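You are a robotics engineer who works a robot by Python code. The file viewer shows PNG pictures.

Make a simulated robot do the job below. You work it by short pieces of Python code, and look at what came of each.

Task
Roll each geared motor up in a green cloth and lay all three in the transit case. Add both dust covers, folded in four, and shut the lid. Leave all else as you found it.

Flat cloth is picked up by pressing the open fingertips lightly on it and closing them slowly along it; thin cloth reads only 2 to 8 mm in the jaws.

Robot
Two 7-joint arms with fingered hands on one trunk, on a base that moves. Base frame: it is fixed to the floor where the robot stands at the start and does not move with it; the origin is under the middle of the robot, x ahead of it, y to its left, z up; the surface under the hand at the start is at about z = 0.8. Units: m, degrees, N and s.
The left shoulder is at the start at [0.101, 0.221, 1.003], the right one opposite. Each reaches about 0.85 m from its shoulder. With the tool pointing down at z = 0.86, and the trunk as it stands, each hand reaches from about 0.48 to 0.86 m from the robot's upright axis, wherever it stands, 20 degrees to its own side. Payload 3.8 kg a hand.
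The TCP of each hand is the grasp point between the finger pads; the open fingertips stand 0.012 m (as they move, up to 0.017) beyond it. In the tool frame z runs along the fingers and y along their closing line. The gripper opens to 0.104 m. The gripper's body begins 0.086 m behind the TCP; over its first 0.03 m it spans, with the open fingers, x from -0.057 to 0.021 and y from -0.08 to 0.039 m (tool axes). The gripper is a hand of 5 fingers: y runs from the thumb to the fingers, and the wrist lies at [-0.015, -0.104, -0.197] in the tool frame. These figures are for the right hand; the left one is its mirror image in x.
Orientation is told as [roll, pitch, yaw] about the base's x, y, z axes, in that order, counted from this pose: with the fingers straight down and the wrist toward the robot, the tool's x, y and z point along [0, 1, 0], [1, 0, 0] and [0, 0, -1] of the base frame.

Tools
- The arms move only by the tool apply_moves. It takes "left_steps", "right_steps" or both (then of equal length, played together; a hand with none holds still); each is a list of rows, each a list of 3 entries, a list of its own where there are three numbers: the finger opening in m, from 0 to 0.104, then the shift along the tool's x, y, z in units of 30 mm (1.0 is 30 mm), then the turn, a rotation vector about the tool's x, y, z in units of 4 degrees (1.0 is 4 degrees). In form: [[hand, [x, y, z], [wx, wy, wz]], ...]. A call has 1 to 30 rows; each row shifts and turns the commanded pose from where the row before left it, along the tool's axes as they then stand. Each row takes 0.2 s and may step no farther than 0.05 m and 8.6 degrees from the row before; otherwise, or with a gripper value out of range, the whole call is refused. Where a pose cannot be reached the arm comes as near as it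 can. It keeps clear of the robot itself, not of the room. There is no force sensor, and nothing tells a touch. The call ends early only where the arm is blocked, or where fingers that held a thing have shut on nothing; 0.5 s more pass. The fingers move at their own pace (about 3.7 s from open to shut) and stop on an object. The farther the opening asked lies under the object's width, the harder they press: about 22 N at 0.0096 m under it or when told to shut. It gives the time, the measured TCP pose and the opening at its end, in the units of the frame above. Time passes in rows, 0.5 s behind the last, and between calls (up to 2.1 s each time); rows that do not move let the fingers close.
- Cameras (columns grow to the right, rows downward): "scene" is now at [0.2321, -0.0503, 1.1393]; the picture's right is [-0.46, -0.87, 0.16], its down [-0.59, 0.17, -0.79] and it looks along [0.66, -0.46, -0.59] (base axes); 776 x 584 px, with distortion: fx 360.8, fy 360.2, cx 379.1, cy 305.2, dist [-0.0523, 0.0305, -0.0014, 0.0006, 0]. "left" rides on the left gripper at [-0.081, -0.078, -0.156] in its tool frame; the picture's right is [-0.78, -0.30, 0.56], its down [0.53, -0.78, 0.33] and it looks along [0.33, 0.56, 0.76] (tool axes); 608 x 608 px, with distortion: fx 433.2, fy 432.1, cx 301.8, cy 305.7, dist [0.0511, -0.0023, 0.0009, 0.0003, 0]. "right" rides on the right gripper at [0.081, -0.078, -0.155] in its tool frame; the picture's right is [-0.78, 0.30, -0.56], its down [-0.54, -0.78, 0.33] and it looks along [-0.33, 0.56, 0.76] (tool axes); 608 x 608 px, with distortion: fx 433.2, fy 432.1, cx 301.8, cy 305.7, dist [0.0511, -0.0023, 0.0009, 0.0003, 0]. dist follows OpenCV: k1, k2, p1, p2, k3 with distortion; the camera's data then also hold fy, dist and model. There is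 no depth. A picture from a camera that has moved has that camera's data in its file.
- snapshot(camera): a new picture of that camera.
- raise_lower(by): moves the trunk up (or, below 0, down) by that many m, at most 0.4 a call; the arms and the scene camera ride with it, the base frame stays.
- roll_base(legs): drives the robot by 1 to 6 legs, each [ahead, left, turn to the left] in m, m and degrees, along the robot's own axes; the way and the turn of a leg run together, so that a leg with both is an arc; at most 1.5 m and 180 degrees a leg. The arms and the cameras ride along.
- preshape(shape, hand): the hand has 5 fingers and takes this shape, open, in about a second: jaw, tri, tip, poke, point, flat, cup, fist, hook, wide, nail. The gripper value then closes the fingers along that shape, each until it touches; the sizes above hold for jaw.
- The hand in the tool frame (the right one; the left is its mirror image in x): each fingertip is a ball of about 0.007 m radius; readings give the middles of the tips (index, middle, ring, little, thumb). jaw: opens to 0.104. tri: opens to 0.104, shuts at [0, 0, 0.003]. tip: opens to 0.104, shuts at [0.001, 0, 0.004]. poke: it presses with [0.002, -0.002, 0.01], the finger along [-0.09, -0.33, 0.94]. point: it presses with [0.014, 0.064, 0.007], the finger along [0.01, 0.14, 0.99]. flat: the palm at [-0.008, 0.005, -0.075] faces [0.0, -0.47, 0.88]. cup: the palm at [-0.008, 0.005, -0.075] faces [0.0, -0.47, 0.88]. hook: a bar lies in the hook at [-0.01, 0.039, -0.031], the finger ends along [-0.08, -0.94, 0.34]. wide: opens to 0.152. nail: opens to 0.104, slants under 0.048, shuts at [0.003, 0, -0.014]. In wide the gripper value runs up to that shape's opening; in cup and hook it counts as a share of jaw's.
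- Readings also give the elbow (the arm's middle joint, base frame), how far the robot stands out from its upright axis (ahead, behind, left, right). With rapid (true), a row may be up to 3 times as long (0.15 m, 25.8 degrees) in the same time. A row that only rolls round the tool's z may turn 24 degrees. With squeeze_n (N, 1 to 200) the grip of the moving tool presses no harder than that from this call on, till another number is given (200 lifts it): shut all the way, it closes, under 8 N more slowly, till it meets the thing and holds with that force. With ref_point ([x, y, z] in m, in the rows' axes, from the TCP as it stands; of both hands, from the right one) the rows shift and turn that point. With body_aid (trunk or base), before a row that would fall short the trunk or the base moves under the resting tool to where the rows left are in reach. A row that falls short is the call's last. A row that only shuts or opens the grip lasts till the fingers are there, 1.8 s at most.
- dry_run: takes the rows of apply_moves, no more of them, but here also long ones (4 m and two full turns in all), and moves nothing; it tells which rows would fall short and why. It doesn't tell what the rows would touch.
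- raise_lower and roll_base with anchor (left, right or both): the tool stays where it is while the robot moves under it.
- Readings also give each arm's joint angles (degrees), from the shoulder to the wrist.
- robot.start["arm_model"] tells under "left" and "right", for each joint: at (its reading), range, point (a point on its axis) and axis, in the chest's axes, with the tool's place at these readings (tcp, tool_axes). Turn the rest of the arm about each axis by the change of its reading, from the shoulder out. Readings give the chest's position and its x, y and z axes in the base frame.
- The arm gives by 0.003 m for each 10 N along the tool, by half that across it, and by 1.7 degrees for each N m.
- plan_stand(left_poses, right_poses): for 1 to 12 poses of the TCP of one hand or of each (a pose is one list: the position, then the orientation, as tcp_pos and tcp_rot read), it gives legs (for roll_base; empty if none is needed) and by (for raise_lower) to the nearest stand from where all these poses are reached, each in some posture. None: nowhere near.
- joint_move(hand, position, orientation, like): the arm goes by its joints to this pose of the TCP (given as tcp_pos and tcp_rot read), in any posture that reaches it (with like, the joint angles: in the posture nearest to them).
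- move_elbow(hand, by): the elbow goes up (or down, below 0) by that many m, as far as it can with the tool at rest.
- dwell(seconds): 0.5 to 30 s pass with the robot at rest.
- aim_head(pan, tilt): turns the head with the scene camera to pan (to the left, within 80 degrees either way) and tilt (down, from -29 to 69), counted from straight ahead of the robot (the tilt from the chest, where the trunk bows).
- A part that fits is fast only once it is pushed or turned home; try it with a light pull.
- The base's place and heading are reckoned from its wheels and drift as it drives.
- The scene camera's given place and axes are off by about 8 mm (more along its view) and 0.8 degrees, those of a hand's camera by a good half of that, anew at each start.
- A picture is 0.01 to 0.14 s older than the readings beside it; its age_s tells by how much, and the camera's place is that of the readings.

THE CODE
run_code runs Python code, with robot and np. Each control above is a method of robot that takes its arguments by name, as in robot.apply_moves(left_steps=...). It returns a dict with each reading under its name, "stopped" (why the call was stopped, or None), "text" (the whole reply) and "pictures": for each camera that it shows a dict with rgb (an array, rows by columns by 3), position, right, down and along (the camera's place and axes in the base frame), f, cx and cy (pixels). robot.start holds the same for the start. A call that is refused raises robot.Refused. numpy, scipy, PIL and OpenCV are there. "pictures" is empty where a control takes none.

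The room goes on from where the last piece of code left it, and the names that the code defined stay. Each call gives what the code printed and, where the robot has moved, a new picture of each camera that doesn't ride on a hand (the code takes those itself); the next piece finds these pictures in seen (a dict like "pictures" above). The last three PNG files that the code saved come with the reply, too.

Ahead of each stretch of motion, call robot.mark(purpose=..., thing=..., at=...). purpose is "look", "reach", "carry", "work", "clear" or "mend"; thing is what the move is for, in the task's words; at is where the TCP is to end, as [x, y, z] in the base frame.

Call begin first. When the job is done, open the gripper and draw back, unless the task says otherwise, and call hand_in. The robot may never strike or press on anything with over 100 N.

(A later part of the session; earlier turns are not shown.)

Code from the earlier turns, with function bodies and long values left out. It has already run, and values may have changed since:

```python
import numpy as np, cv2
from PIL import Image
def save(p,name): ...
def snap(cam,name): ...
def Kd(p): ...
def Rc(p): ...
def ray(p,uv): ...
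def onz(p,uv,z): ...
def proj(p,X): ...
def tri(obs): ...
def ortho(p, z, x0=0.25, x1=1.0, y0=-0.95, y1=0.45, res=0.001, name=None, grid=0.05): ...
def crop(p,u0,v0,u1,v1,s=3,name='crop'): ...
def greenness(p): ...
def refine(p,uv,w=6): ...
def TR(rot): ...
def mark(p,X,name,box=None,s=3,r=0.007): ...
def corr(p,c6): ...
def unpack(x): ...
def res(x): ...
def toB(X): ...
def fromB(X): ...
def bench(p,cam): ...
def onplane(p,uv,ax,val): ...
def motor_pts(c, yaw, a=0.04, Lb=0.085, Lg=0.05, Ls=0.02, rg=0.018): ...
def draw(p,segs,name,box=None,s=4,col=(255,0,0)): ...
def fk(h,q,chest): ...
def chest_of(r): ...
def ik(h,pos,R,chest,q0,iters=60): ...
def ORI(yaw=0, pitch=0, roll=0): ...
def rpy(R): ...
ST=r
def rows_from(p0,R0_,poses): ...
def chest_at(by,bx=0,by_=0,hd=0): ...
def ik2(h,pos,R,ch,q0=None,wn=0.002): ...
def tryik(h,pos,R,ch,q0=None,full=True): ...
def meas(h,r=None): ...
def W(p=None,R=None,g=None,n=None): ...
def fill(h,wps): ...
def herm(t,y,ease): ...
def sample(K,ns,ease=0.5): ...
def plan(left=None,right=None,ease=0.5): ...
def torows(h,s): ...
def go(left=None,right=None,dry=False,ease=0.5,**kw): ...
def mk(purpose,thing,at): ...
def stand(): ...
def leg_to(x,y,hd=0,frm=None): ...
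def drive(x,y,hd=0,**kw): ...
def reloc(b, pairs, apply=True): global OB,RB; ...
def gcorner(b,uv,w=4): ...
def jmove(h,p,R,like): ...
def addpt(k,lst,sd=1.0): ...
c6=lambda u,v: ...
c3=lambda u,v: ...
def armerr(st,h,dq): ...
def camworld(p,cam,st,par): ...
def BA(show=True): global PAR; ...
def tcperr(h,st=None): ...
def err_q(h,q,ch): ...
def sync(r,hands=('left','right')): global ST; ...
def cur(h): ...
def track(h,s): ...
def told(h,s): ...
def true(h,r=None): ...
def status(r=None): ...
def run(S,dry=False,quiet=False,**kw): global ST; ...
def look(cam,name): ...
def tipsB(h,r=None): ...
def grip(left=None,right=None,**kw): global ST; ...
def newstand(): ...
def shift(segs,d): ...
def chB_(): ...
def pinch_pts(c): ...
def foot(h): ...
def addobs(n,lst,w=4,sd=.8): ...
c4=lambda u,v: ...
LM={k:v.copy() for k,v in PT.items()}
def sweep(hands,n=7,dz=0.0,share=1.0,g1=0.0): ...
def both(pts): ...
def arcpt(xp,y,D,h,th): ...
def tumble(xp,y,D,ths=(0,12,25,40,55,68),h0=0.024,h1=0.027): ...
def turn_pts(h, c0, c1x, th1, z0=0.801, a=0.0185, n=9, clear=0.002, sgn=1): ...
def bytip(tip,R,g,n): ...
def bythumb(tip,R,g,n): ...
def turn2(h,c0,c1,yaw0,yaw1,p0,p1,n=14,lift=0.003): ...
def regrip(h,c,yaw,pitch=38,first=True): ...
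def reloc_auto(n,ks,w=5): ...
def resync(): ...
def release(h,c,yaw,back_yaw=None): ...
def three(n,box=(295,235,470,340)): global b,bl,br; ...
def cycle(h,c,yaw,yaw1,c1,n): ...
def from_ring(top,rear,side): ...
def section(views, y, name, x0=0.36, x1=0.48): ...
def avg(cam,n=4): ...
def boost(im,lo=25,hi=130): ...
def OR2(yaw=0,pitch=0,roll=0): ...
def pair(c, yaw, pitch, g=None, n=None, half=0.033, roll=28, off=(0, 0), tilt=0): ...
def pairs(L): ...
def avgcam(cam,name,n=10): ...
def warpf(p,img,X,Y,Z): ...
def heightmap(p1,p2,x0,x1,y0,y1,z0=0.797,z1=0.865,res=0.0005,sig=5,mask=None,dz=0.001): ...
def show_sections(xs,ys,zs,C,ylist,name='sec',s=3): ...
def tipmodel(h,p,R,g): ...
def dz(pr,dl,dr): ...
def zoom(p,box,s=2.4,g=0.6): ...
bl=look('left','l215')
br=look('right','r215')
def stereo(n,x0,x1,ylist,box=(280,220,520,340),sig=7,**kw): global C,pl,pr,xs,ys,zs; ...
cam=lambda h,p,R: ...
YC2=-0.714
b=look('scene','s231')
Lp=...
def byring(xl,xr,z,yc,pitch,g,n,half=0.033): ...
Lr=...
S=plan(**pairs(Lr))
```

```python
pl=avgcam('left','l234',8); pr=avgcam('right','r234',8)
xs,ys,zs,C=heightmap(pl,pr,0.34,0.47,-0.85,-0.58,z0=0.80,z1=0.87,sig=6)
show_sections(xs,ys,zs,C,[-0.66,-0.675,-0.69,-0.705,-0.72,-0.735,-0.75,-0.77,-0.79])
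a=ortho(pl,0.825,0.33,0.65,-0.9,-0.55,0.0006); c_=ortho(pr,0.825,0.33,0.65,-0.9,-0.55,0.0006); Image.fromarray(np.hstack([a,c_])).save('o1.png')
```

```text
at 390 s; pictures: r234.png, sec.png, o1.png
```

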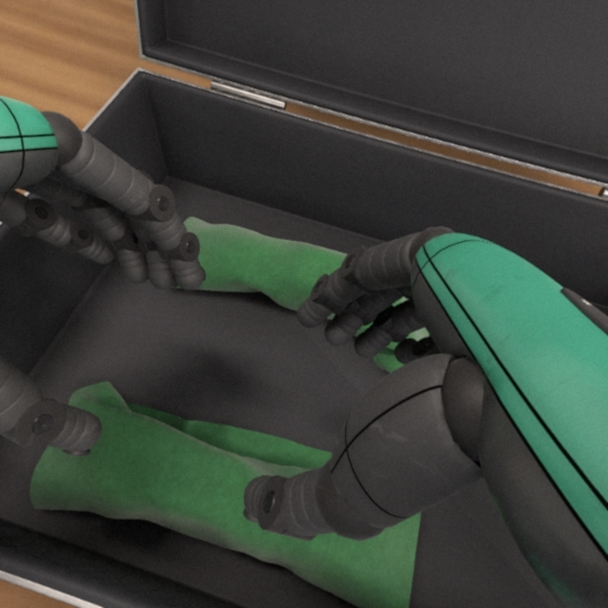

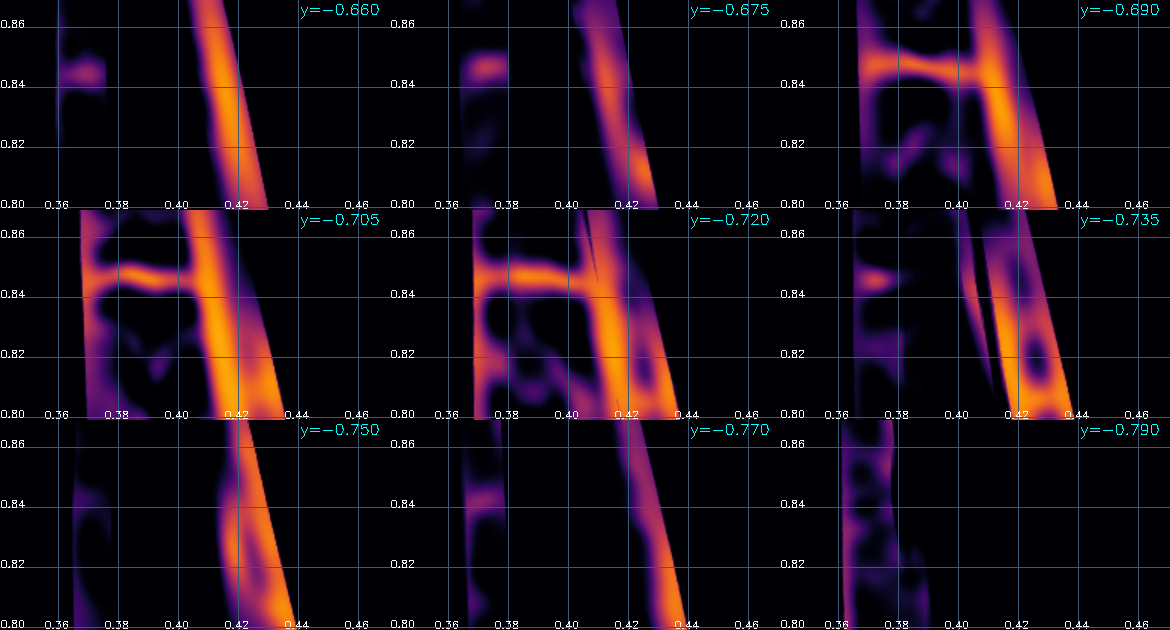

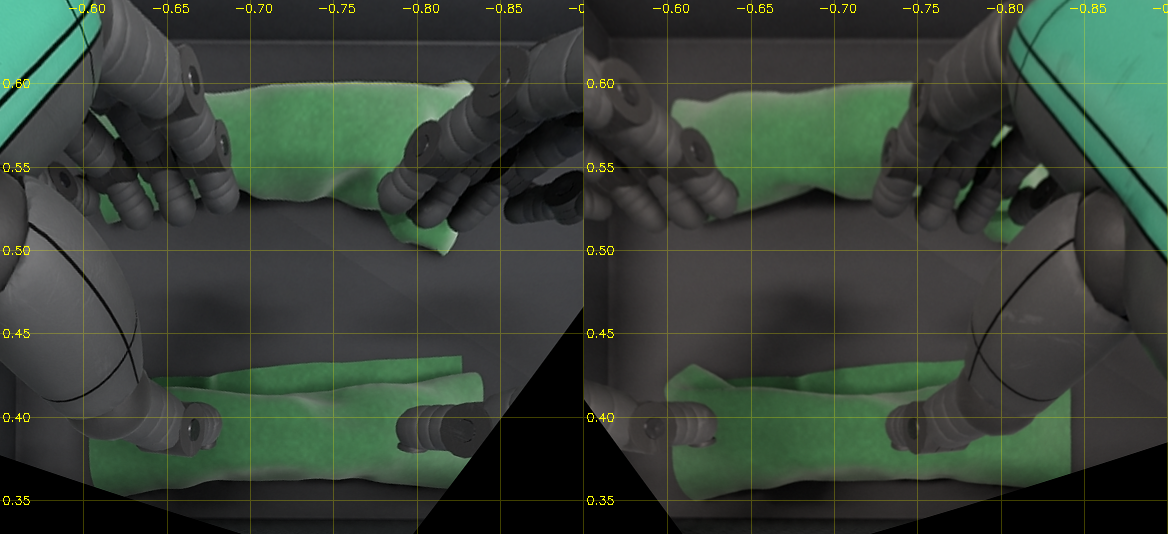

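```python
mk('reach','geared motor in green cloth',[0.41,0.19,0.82])
r=drive(-0.04,0.08,0); status()
b=look('scene','s235'); 
for k in ('tfl','pbl','pbr','Knl'): print(k,proj(b,LM[k]).round(1))
three(235,(200,220,420,380))
```

```text
stand (array([-0.03952096,  0.08113702]), np.float64(-0.2637249009644247)) None 394.5
left B [ 0.4214 -0.0184  0.9444] lag [0. 0. 0.] ang 0.0 w 0.0677 q [ 82  27 -95 108  40 -58 106] elb [0.26 0.41 1.17]
right B [ 0.4221 -0.0982  0.9452] lag [0. 0. 0.] ang 0.0 w 0.0719 q [  95   75 -112  119   66  -32   66] elb [ 0.09 -0.41  1.22]
t 394.5 stopped None
tfl [273.9 142.6]
pbl [326.2 100.8]
pbr [566.4 101.5]
Knl [751.9 355.6]
at 394 s; pictures: scene, s235.png, c0.png, c1.png
```

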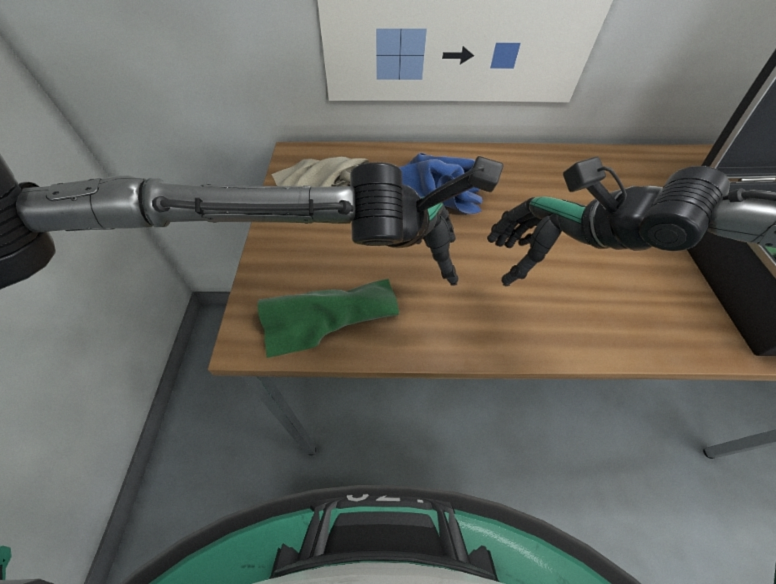

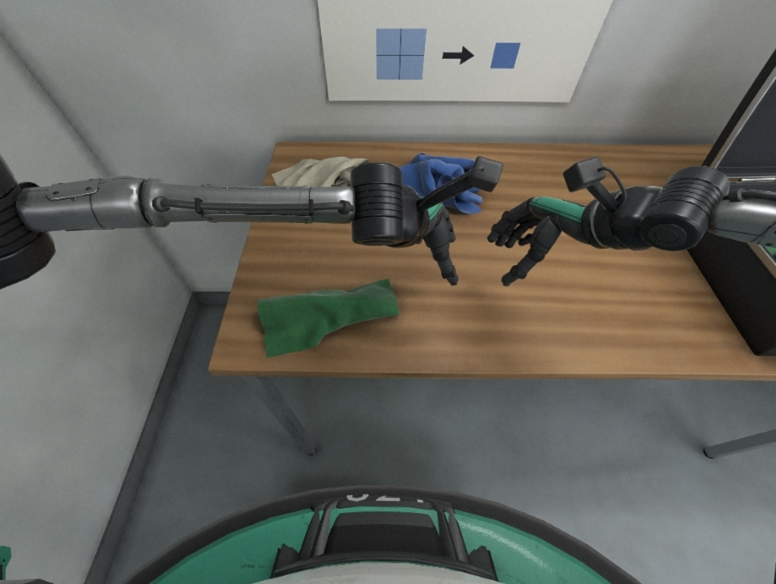

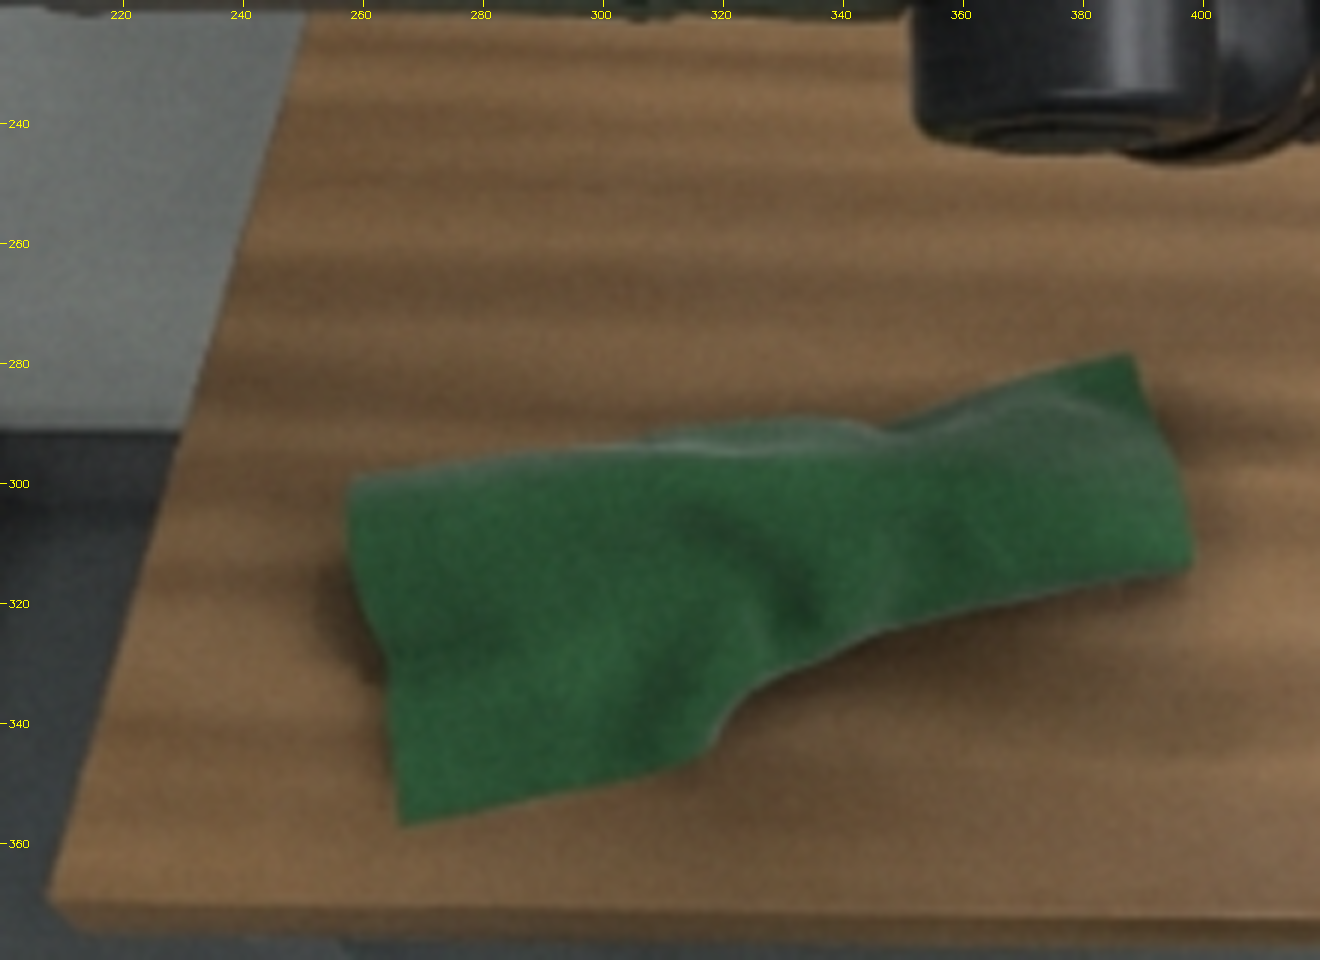

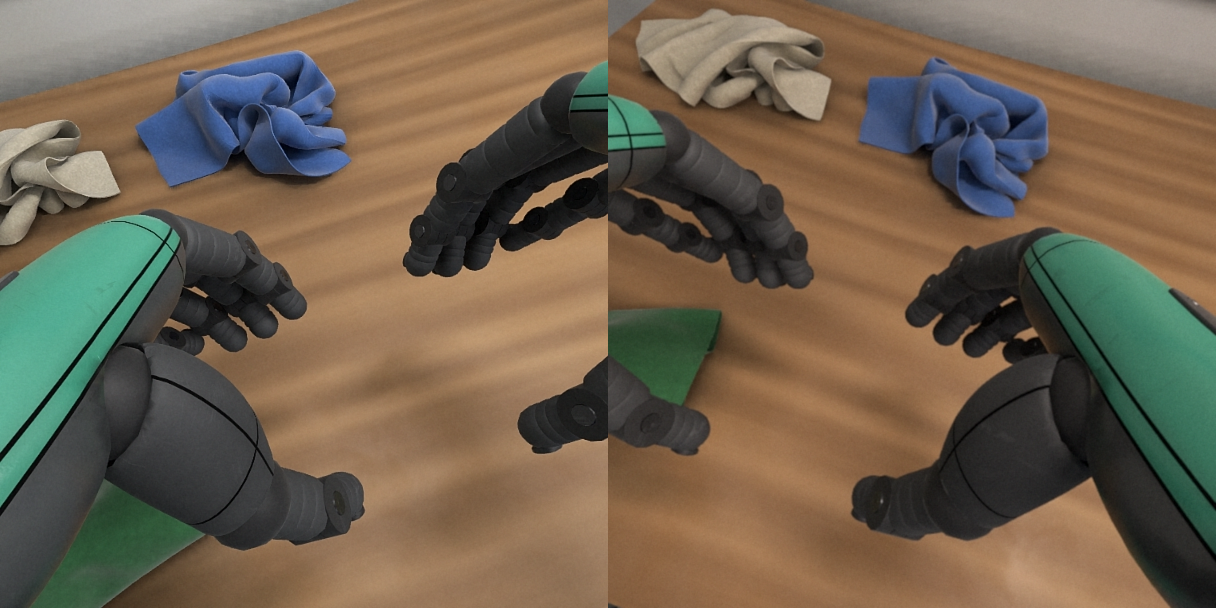

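```python
cov235=(avgcam('left','l235a',6),avgcam('right','r235a',6))
b=look('scene','s236'); reloc_auto('s236',['pbl','pbr','tfl','Knl'],w=5); b=look('scene','s236'); print(stand())
cov235=(avgcam('left','l235a',6),avgcam('right','r235a',6))
S=plan(**pairs([pair([0.405,0.19,0.905],8,2,0.074,8,half=0.038)])); assert run(S,dry=True); run(S); resync()
stereo(237,0.31,0.47,[0.25,0.235,0.22,0.205,0.19,0.175,0.16,0.145,0.13],box=(200,220,420,380),sig=6)
```

```text
['pbl', 'pbr', 'tfl', 'Knl']
reloc mm [0.9 6.1] deg -0.15 res [-0.2  0.5 -0.5 -0.4  0.8 -0.2  0.   0.2]
(array([-0.03863273,  0.0874956 ]), np.float64(-0.4158425929173353))
8 rows: every row is in reach
left B [0.4007 0.229  0.9052] lag [0.9 1.3 0.3] ang 0.3 w 0.0723 q [  76   72 -101  128   24  -40  104] elb [0.11 0.58 1.19]
right B [0.4104 0.1534 0.9046] lag [ 0.1  0.9 -0.3] ang 0.2 w 0.0762 q [  80   35 -103  111   28  -45  104] elb [ 0.24 -0.28  1.16]
t 397.1 stopped None
at 397 s; pictures: scene, c0.png, c1.png, sec.png
```

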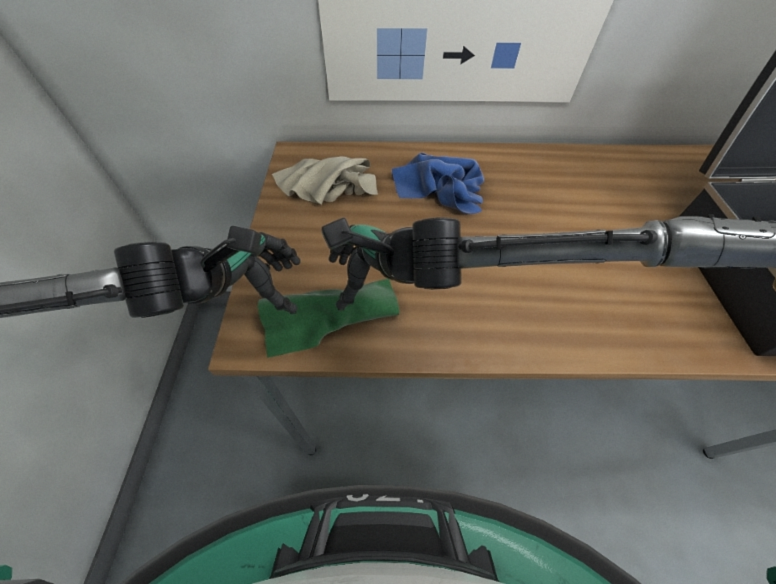

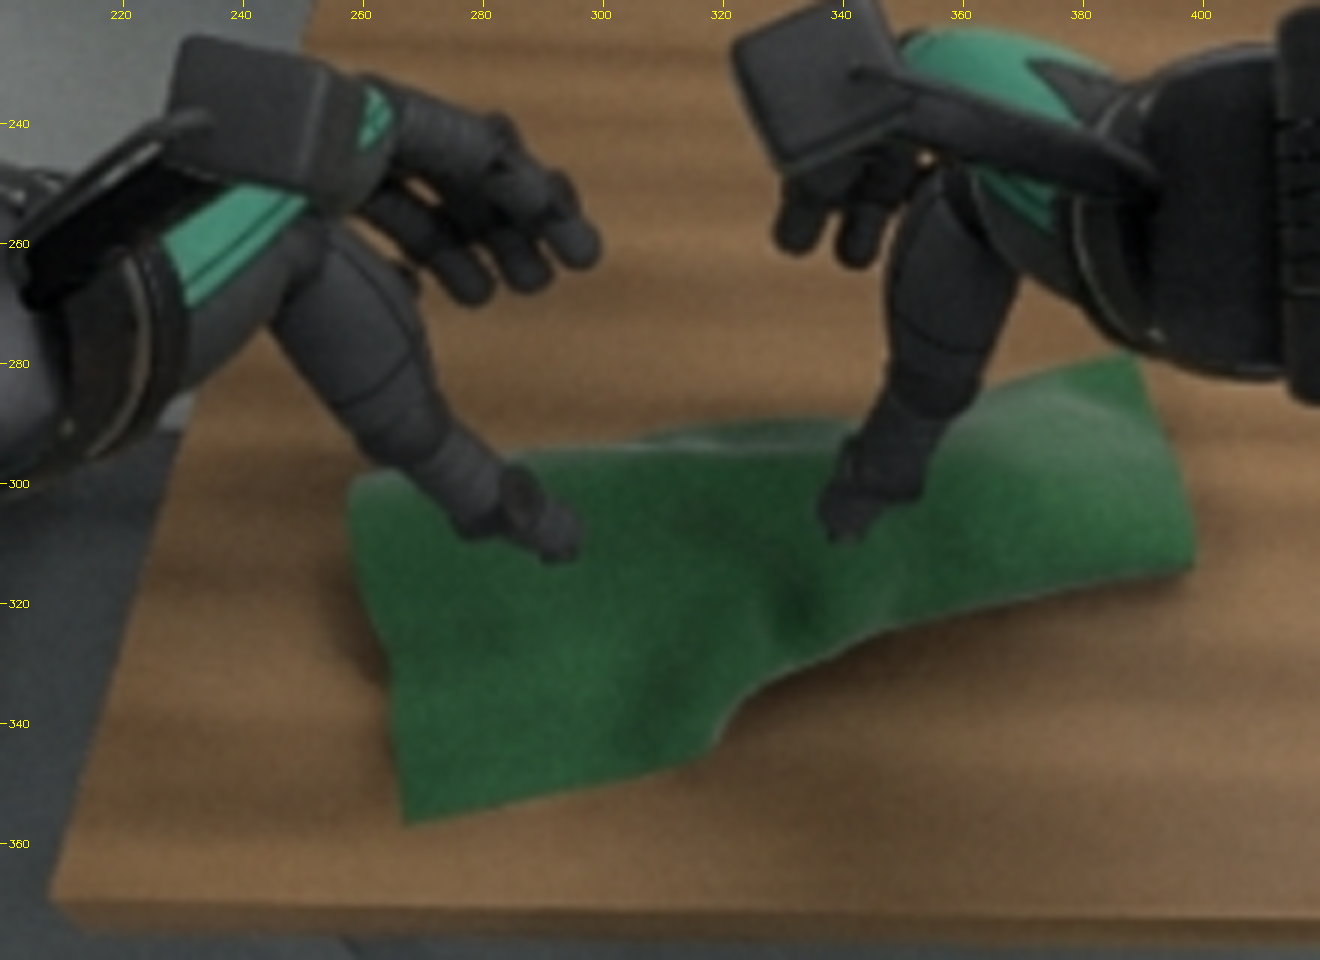

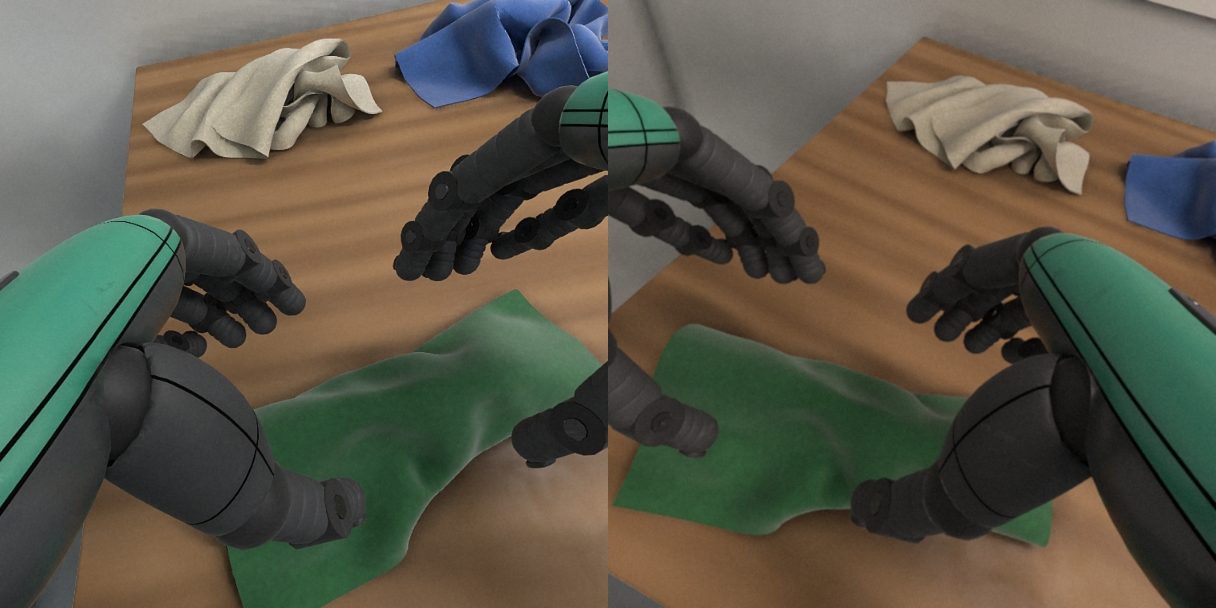

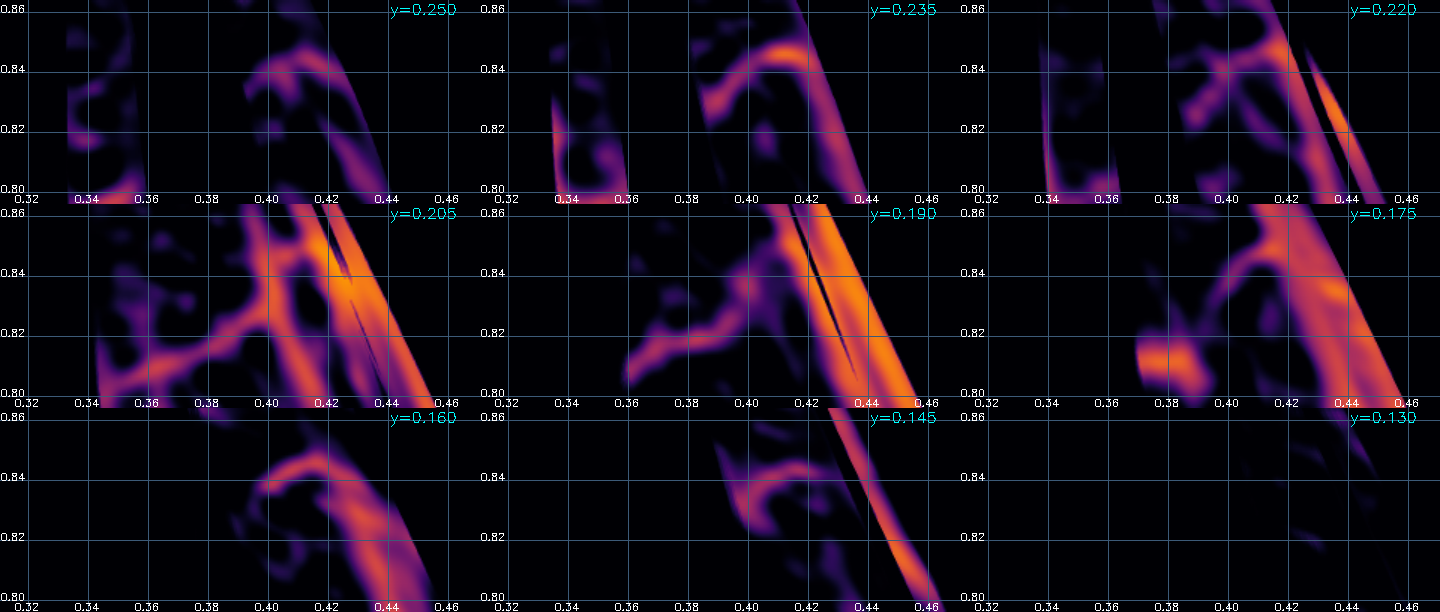

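```python
def thumbpair(x,z,yc,yaw,pitch,g,n,half=0.033):
    l,r=pair([0,yc,0],yaw,pitch,g,n,half=half); t=(tipmodel('left',l['p'],l['R'],g)[4]+tipmodel('right',r['p'],r['R'],g)[4])/2
    d=np.array([x-t[0],0,z-t[2]]); l['p']=l['p']+d; r['p']=r['p']+d; return l,r
yA=0.192
mk('mend','geared motor in green cloth',[0.474,yA,0.857])
Lt=[thumbpair(0.383,0.853,yA,3,10,0.074,4),thumbpair(0.40,0.8462,yA,3,12,0.074,2),thumbpair(0.43,0.8462,yA,3,12,0.074,5),thumbpair(0.424,0.858,yA,3,12,0.074,2),thumbpair(0.388,0.868,yA,3,10,0.074,3)]
S=plan(**pairs(Lt)); assert run(S,dry=True); run(S)
stereo(238,0.33,0.49,[0.25,0.235,0.22,0.205,0.19,0.175,0.16,0.145,0.13],box=(200,220,420,380),sig=6)
```

```text
16 rows: every row is in reach
left B [0.4299 0.2258 0.8783] lag [-0.   0.6  0.1] ang 0.4 w 0.0706 q [  70   67 -100  120    6  -33  110] elb [0.12 0.57 1.17]
right B [0.4323 0.1591 0.8784] lag [-0.8 -0.1  0.4] ang 0.4 w 0.0762 q [  71   32 -101  107    8  -49  114] elb [ 0.23 -0.26  1.12]
t 400.9 stopped None
at 401 s; pictures: scene, c0.png, c1.png, sec.png
```

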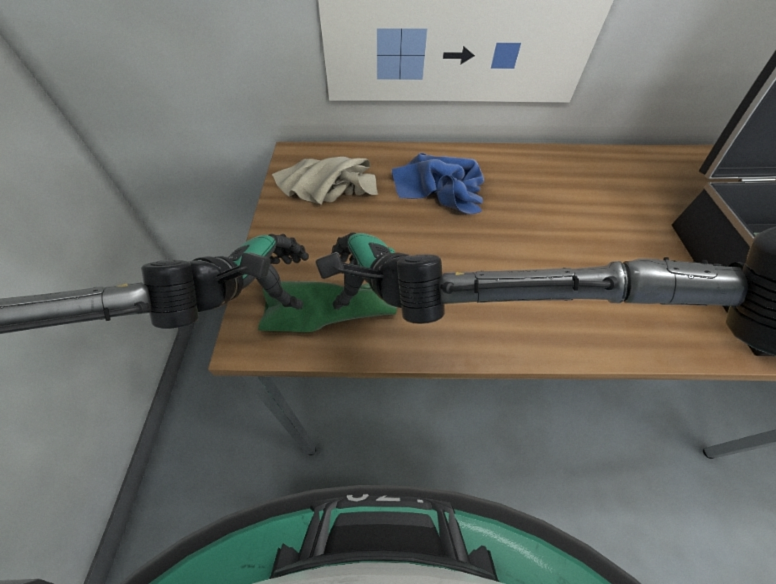

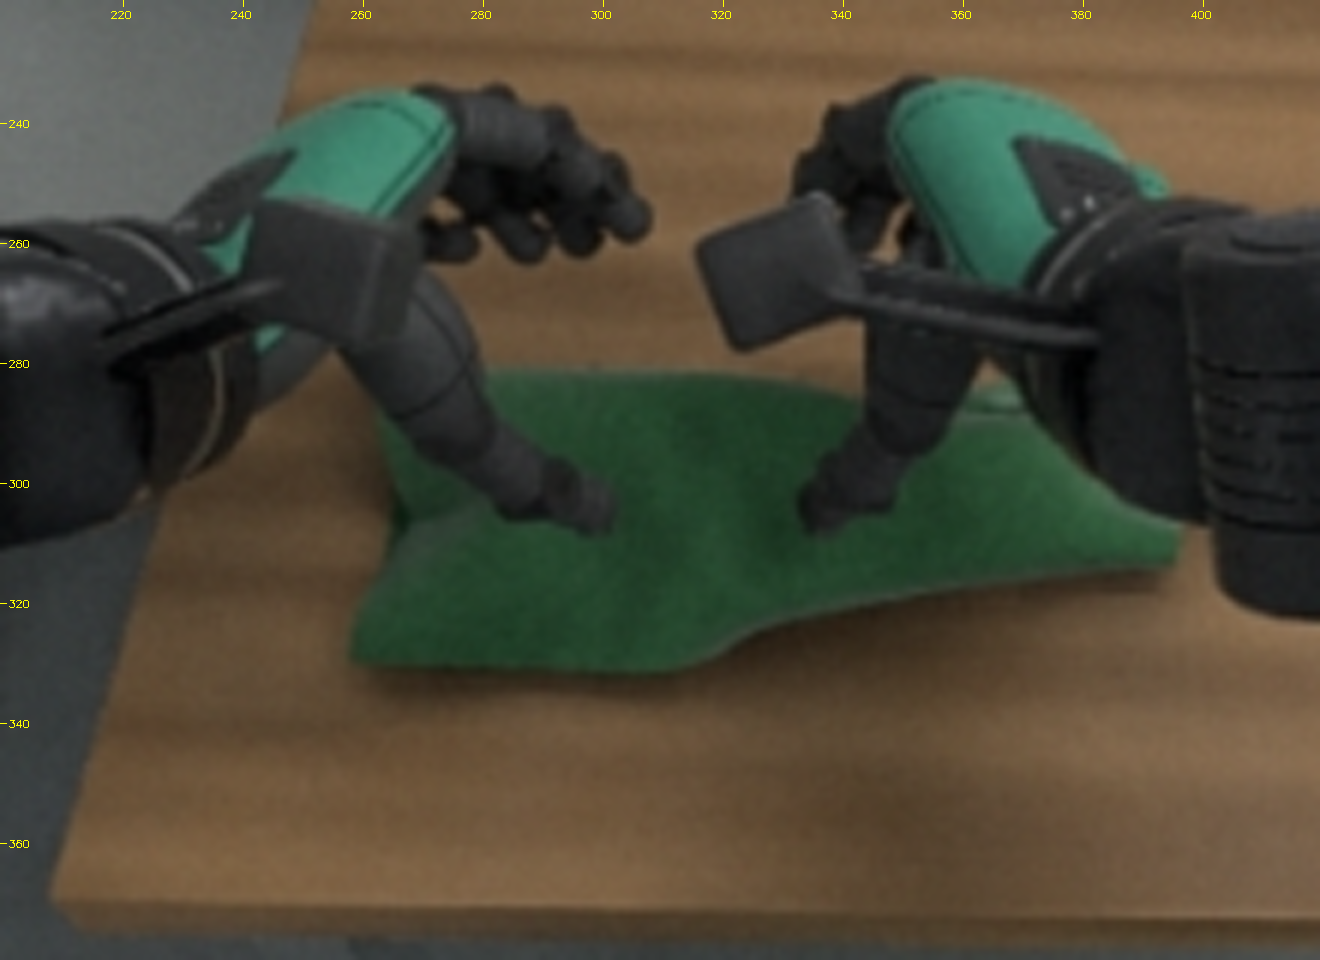

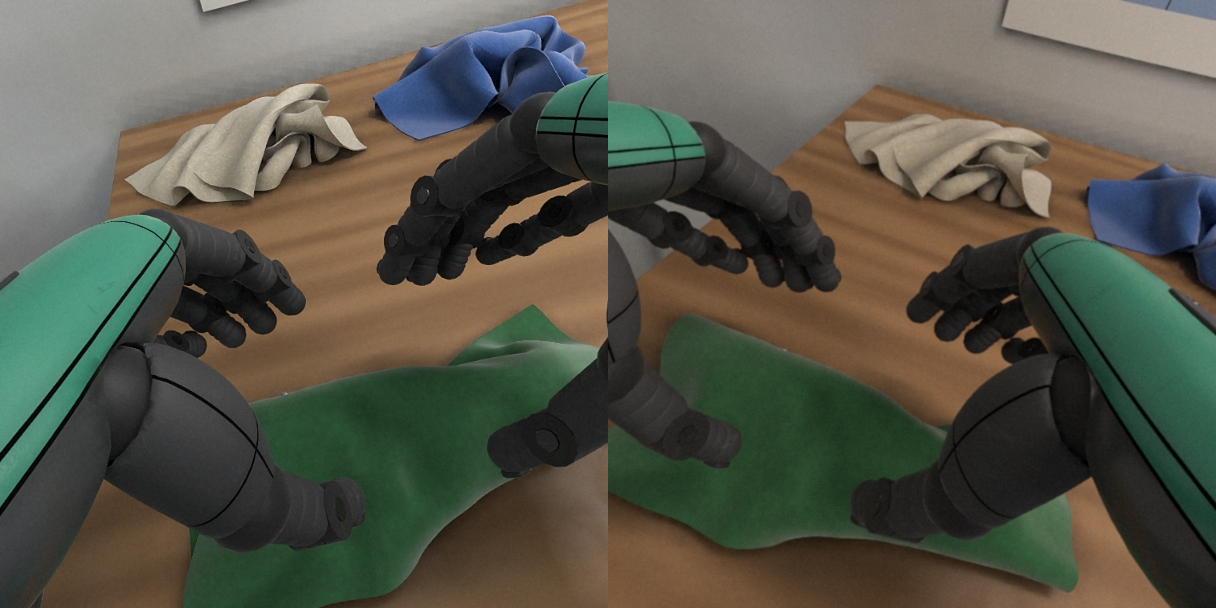

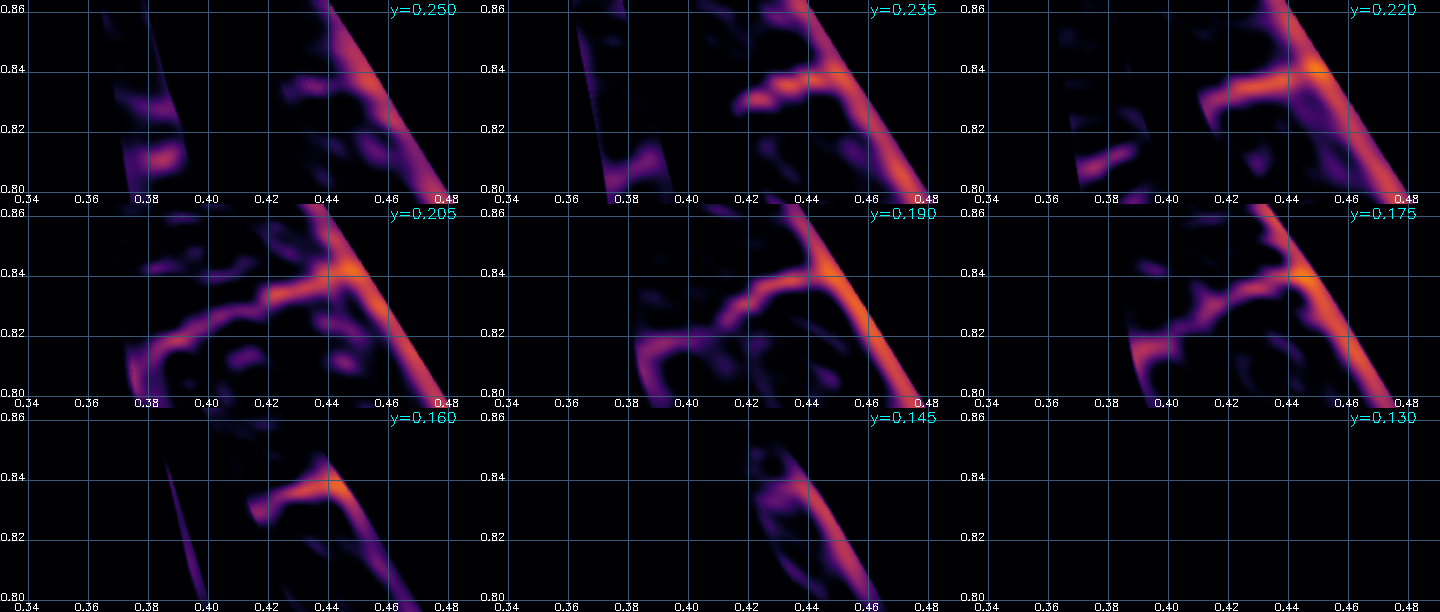

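```python
print(tri([(bl,np.array([286,393.5])),(br,np.array([175.5,349.]))]))
Image.fromarray(np.hstack([zoom(pl,(200,290,608,608),1.6,0.7),zoom(pr,(0,290,480,608),1.6,0.7)])).save('c0.png')
o=[ortho(p,0.83,0.33,0.52,0.03,0.33,0.0005,grid=0.02) for p in (pl,pr)]; Image.fromarray(np.clip(np.hstack(o)*1.4,0,255).astype(np.uint8)).save('o1.png')
```

```text
(array([0.4585, 0.2366, 0.8361]), [array([-0.1, -0.4]), array([-0.2,  0.4])])
at 401 s; pictures: c0.png, o1.png
```

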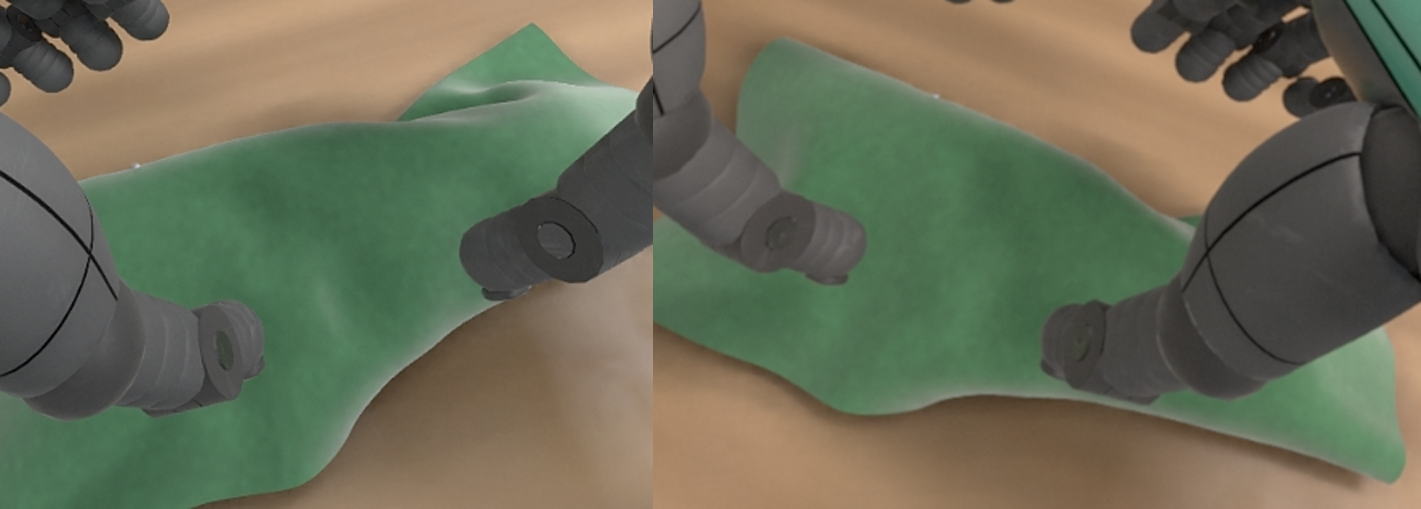

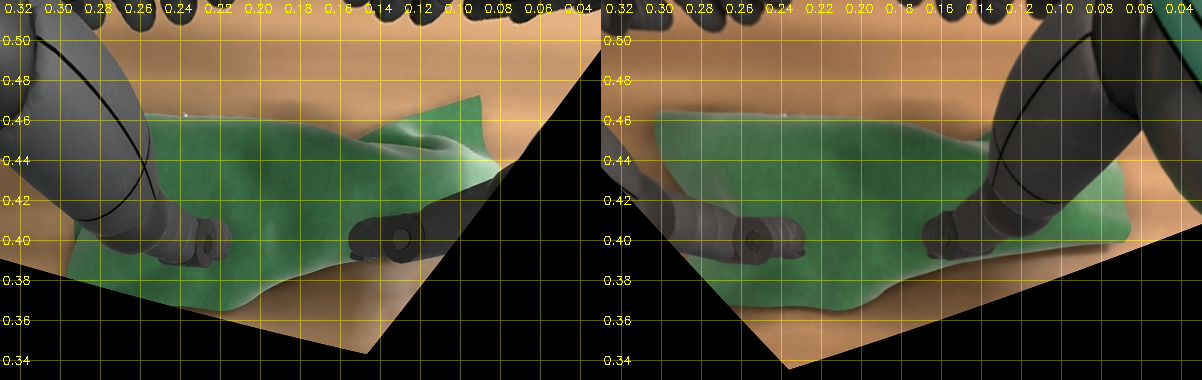

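```python
cA=np.array([0.4358,0.189,0.8168]); yw=-5.8
mk('reach','geared motor in green cloth',cA)
L=[pair(cA+[0.002,0,0.034],yw,11,0.056,4),pair(cA+[0.002,0,0.0025],yw,12.5,0.052,5),pair(cA,yw,12.5,0.037,3)]
for l,r in L: print(tipmodel('left',l['p'],l['R'],l['g'])[:,2].round(4))
S=plan(**pairs(L)); assert run(S,dry=True); run(S)
grip(left=0.018,right=0.015)
print(tipsB('left').round(4)); print(tipsB('right').round(4)); three(239,(200,220,420,380))
```

```text
[0.8568 0.8489 0.8446 0.8484 0.8414]
[0.8257 0.818  0.8136 0.8175 0.8094]
[0.8216 0.8138 0.8095 0.8134 0.8085]
12 rows: every row is in reach
left B [0.4389 0.2224 0.8182] lag [-0.4  0.4  1.5] ang 0.4 w 0.0383 q [ 59  62 -95 106  -5 -18 110] elb [0.13 0.55 1.13]
right B [0.4326 0.1561 0.8179] lag [ 0.4 -0.2  1.3] ang 0.4 w 0.0337 q [  61   27 -101   99   -7  -55  124] elb [ 0.22 -0.24  1.07]
t 403.9 stopped None
left B [0.4387 0.2225 0.8182] lag [-0.5  0.5  1.5] ang 0.4 w 0.0353 q [ 59  62 -95 106  -4 -18 110] elb [0.13 0.55 1.13]
right B [0.4323 0.156  0.8184] lag [ 0.1 -0.4  1.8] ang 0.4 w 0.03 q [  61   27 -101   99   -7  -55  124] elb [ 0.22 -0.24  1.07]
t 405.0 stopped None
[[0.4639 0.2126 0.8238]
 [0.4668 0.2274 0.8146]
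 [0.4674 0.2437 0.8105]
 [0.4674 0.2628 0.815 ]
 [0.4137 0.2221 0.811 ]]
[[0.4576 0.1601 0.8241]
 [0.4562 0.146  0.8143]
 [0.4519 0.1303 0.809 ]
 [0.4488 0.1116 0.8129]
 [0.4117 0.161  0.8112]]
at 407 s; pictures: scene, s239.png, c0.png, c1.png
```

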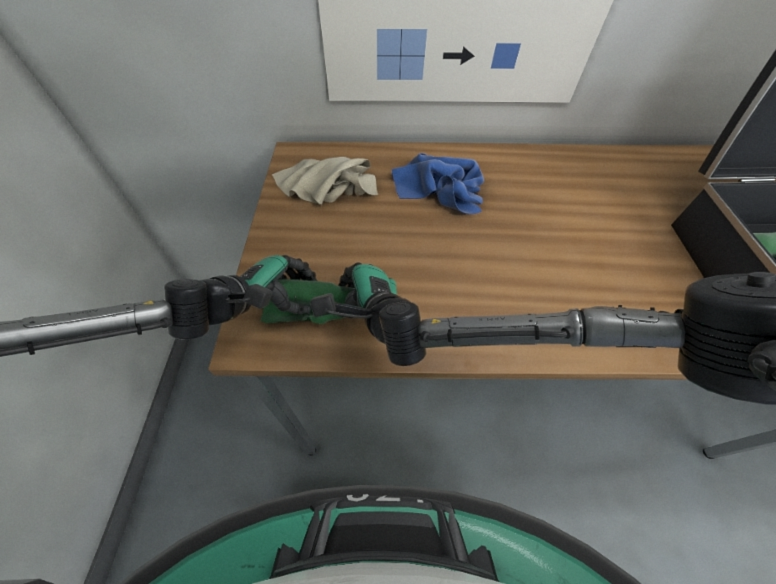

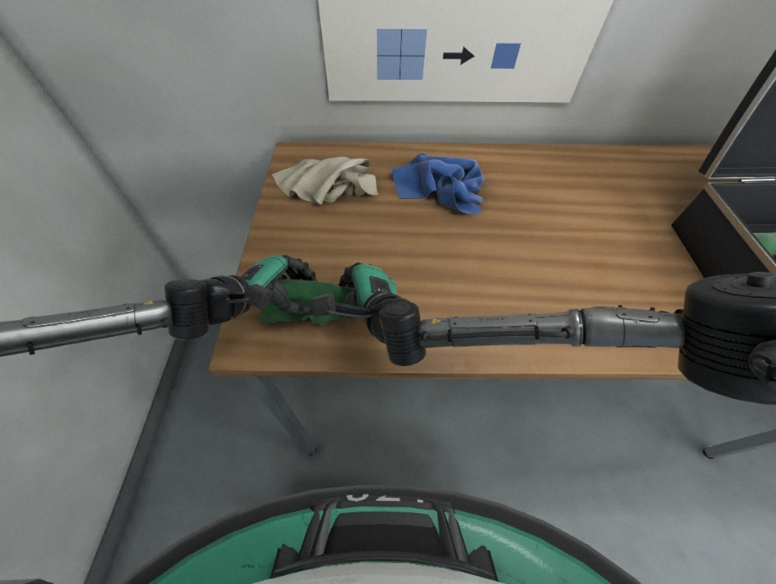

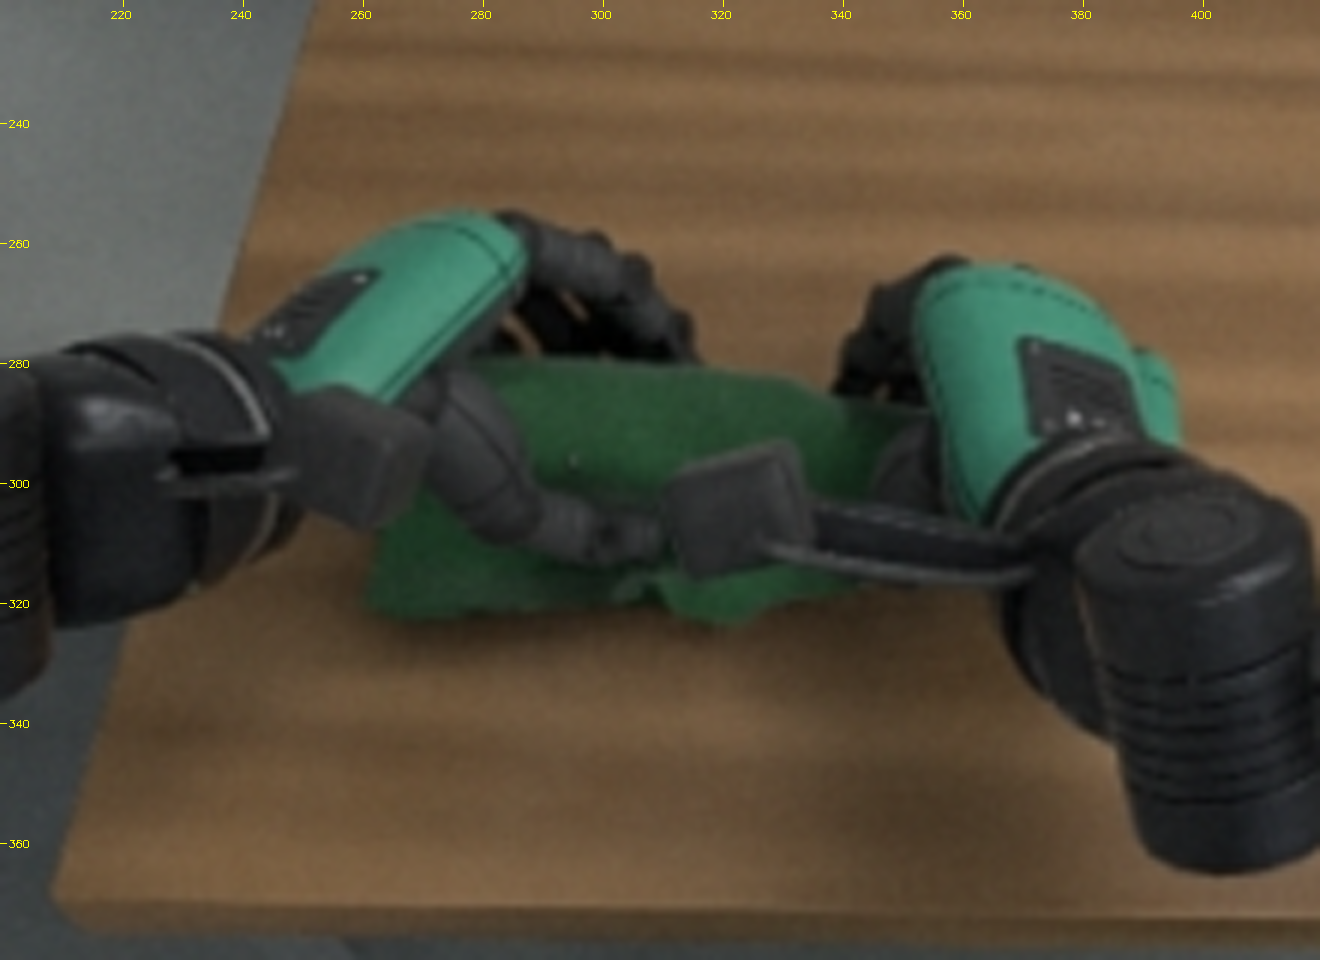

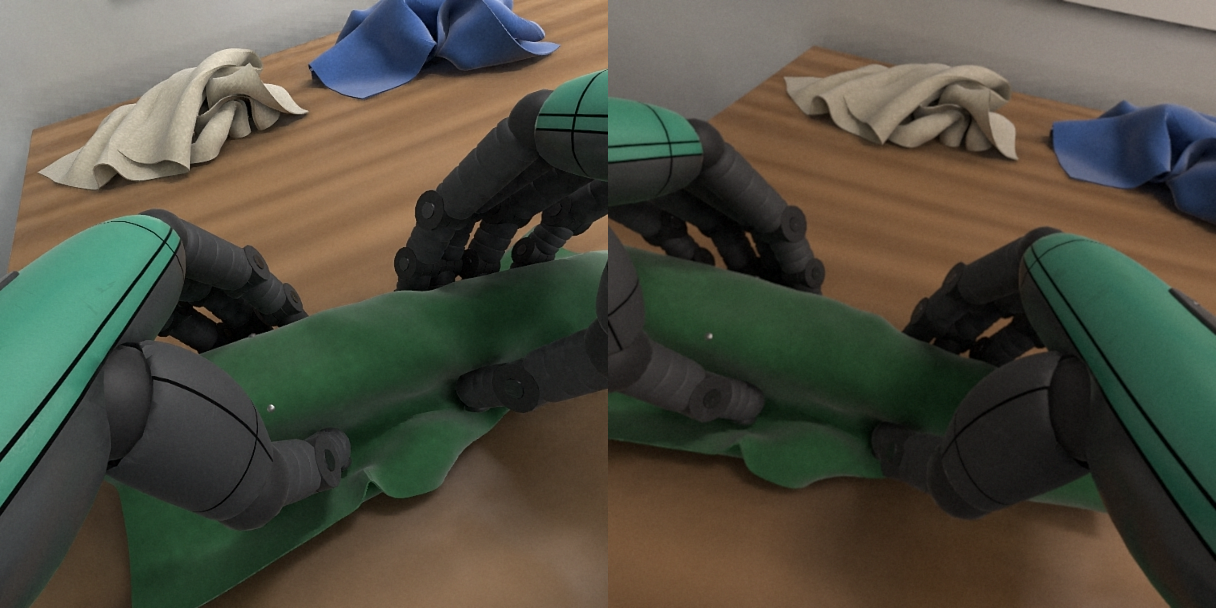

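```python
mk('carry','geared motor in green cloth',[0.50,0.09,0.985])
S=plan(**pairs([pair(cA+[0,0,0.024],yw,12.5,None,5)]),ease=1); run(S)
assert ST['left_width']>0.026 and ST['right_width']>0.0145
S=plan(**pairs([pair([0.45,0.175,0.915],-4,12,None,5),pair([0.51,0.10,1.0],0,10,None,7)])); assert run(S,dry=True); run(S)
print(tipsB('left').round(4)); print(tipsB('right').round(4)); three(240,(270,130,490,300))
```

```text
left B [0.4396 0.2228 0.8399] lag [ 0.4  0.7 -0.7] ang 0.1 w 0.0327 q [ 64  64 -98 109  -1 -19 109] elb [0.13 0.56 1.15]
right B [0.4329 0.1566 0.8401] lag [ 0.7  0.2 -0.4] ang 0.3 w 0.0261 q [  63   28 -101  103   -4  -57  123] elb [ 0.22 -0.25  1.09]
t 408.1 stopped None
12 rows: every row is in reach
left B [0.5109 0.1327 0.9999] lag [ 0.9 -0.6  0. ] ang 0.2 w 0.0323 q [  94   49 -103  111   39  -40   96] elb [0.21 0.51 1.22]
right B [0.5102 0.0667 0.9994] lag [ 0.3 -0.5 -0.4] ang 0.1 w 0.0257 q [ 86  46 -96 109  37 -43  94] elb [ 0.21 -0.32  1.2 ]
t 411.6 stopped None
[[0.5359 0.126  1.0035]
 [0.5365 0.1399 0.9963]
 [0.5369 0.1568 0.9911]
 [0.5336 0.1764 0.9939]
 [0.485  0.1311 0.9919]]
[[0.5348 0.0736 1.0015]
 [0.5321 0.0587 0.9945]
 [0.5291 0.0429 0.9898]
 [0.5273 0.0233 0.993 ]
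 [0.4909 0.0692 0.9932]]
at 414 s; pictures: scene, s240.png, c0.png, c1.png
```

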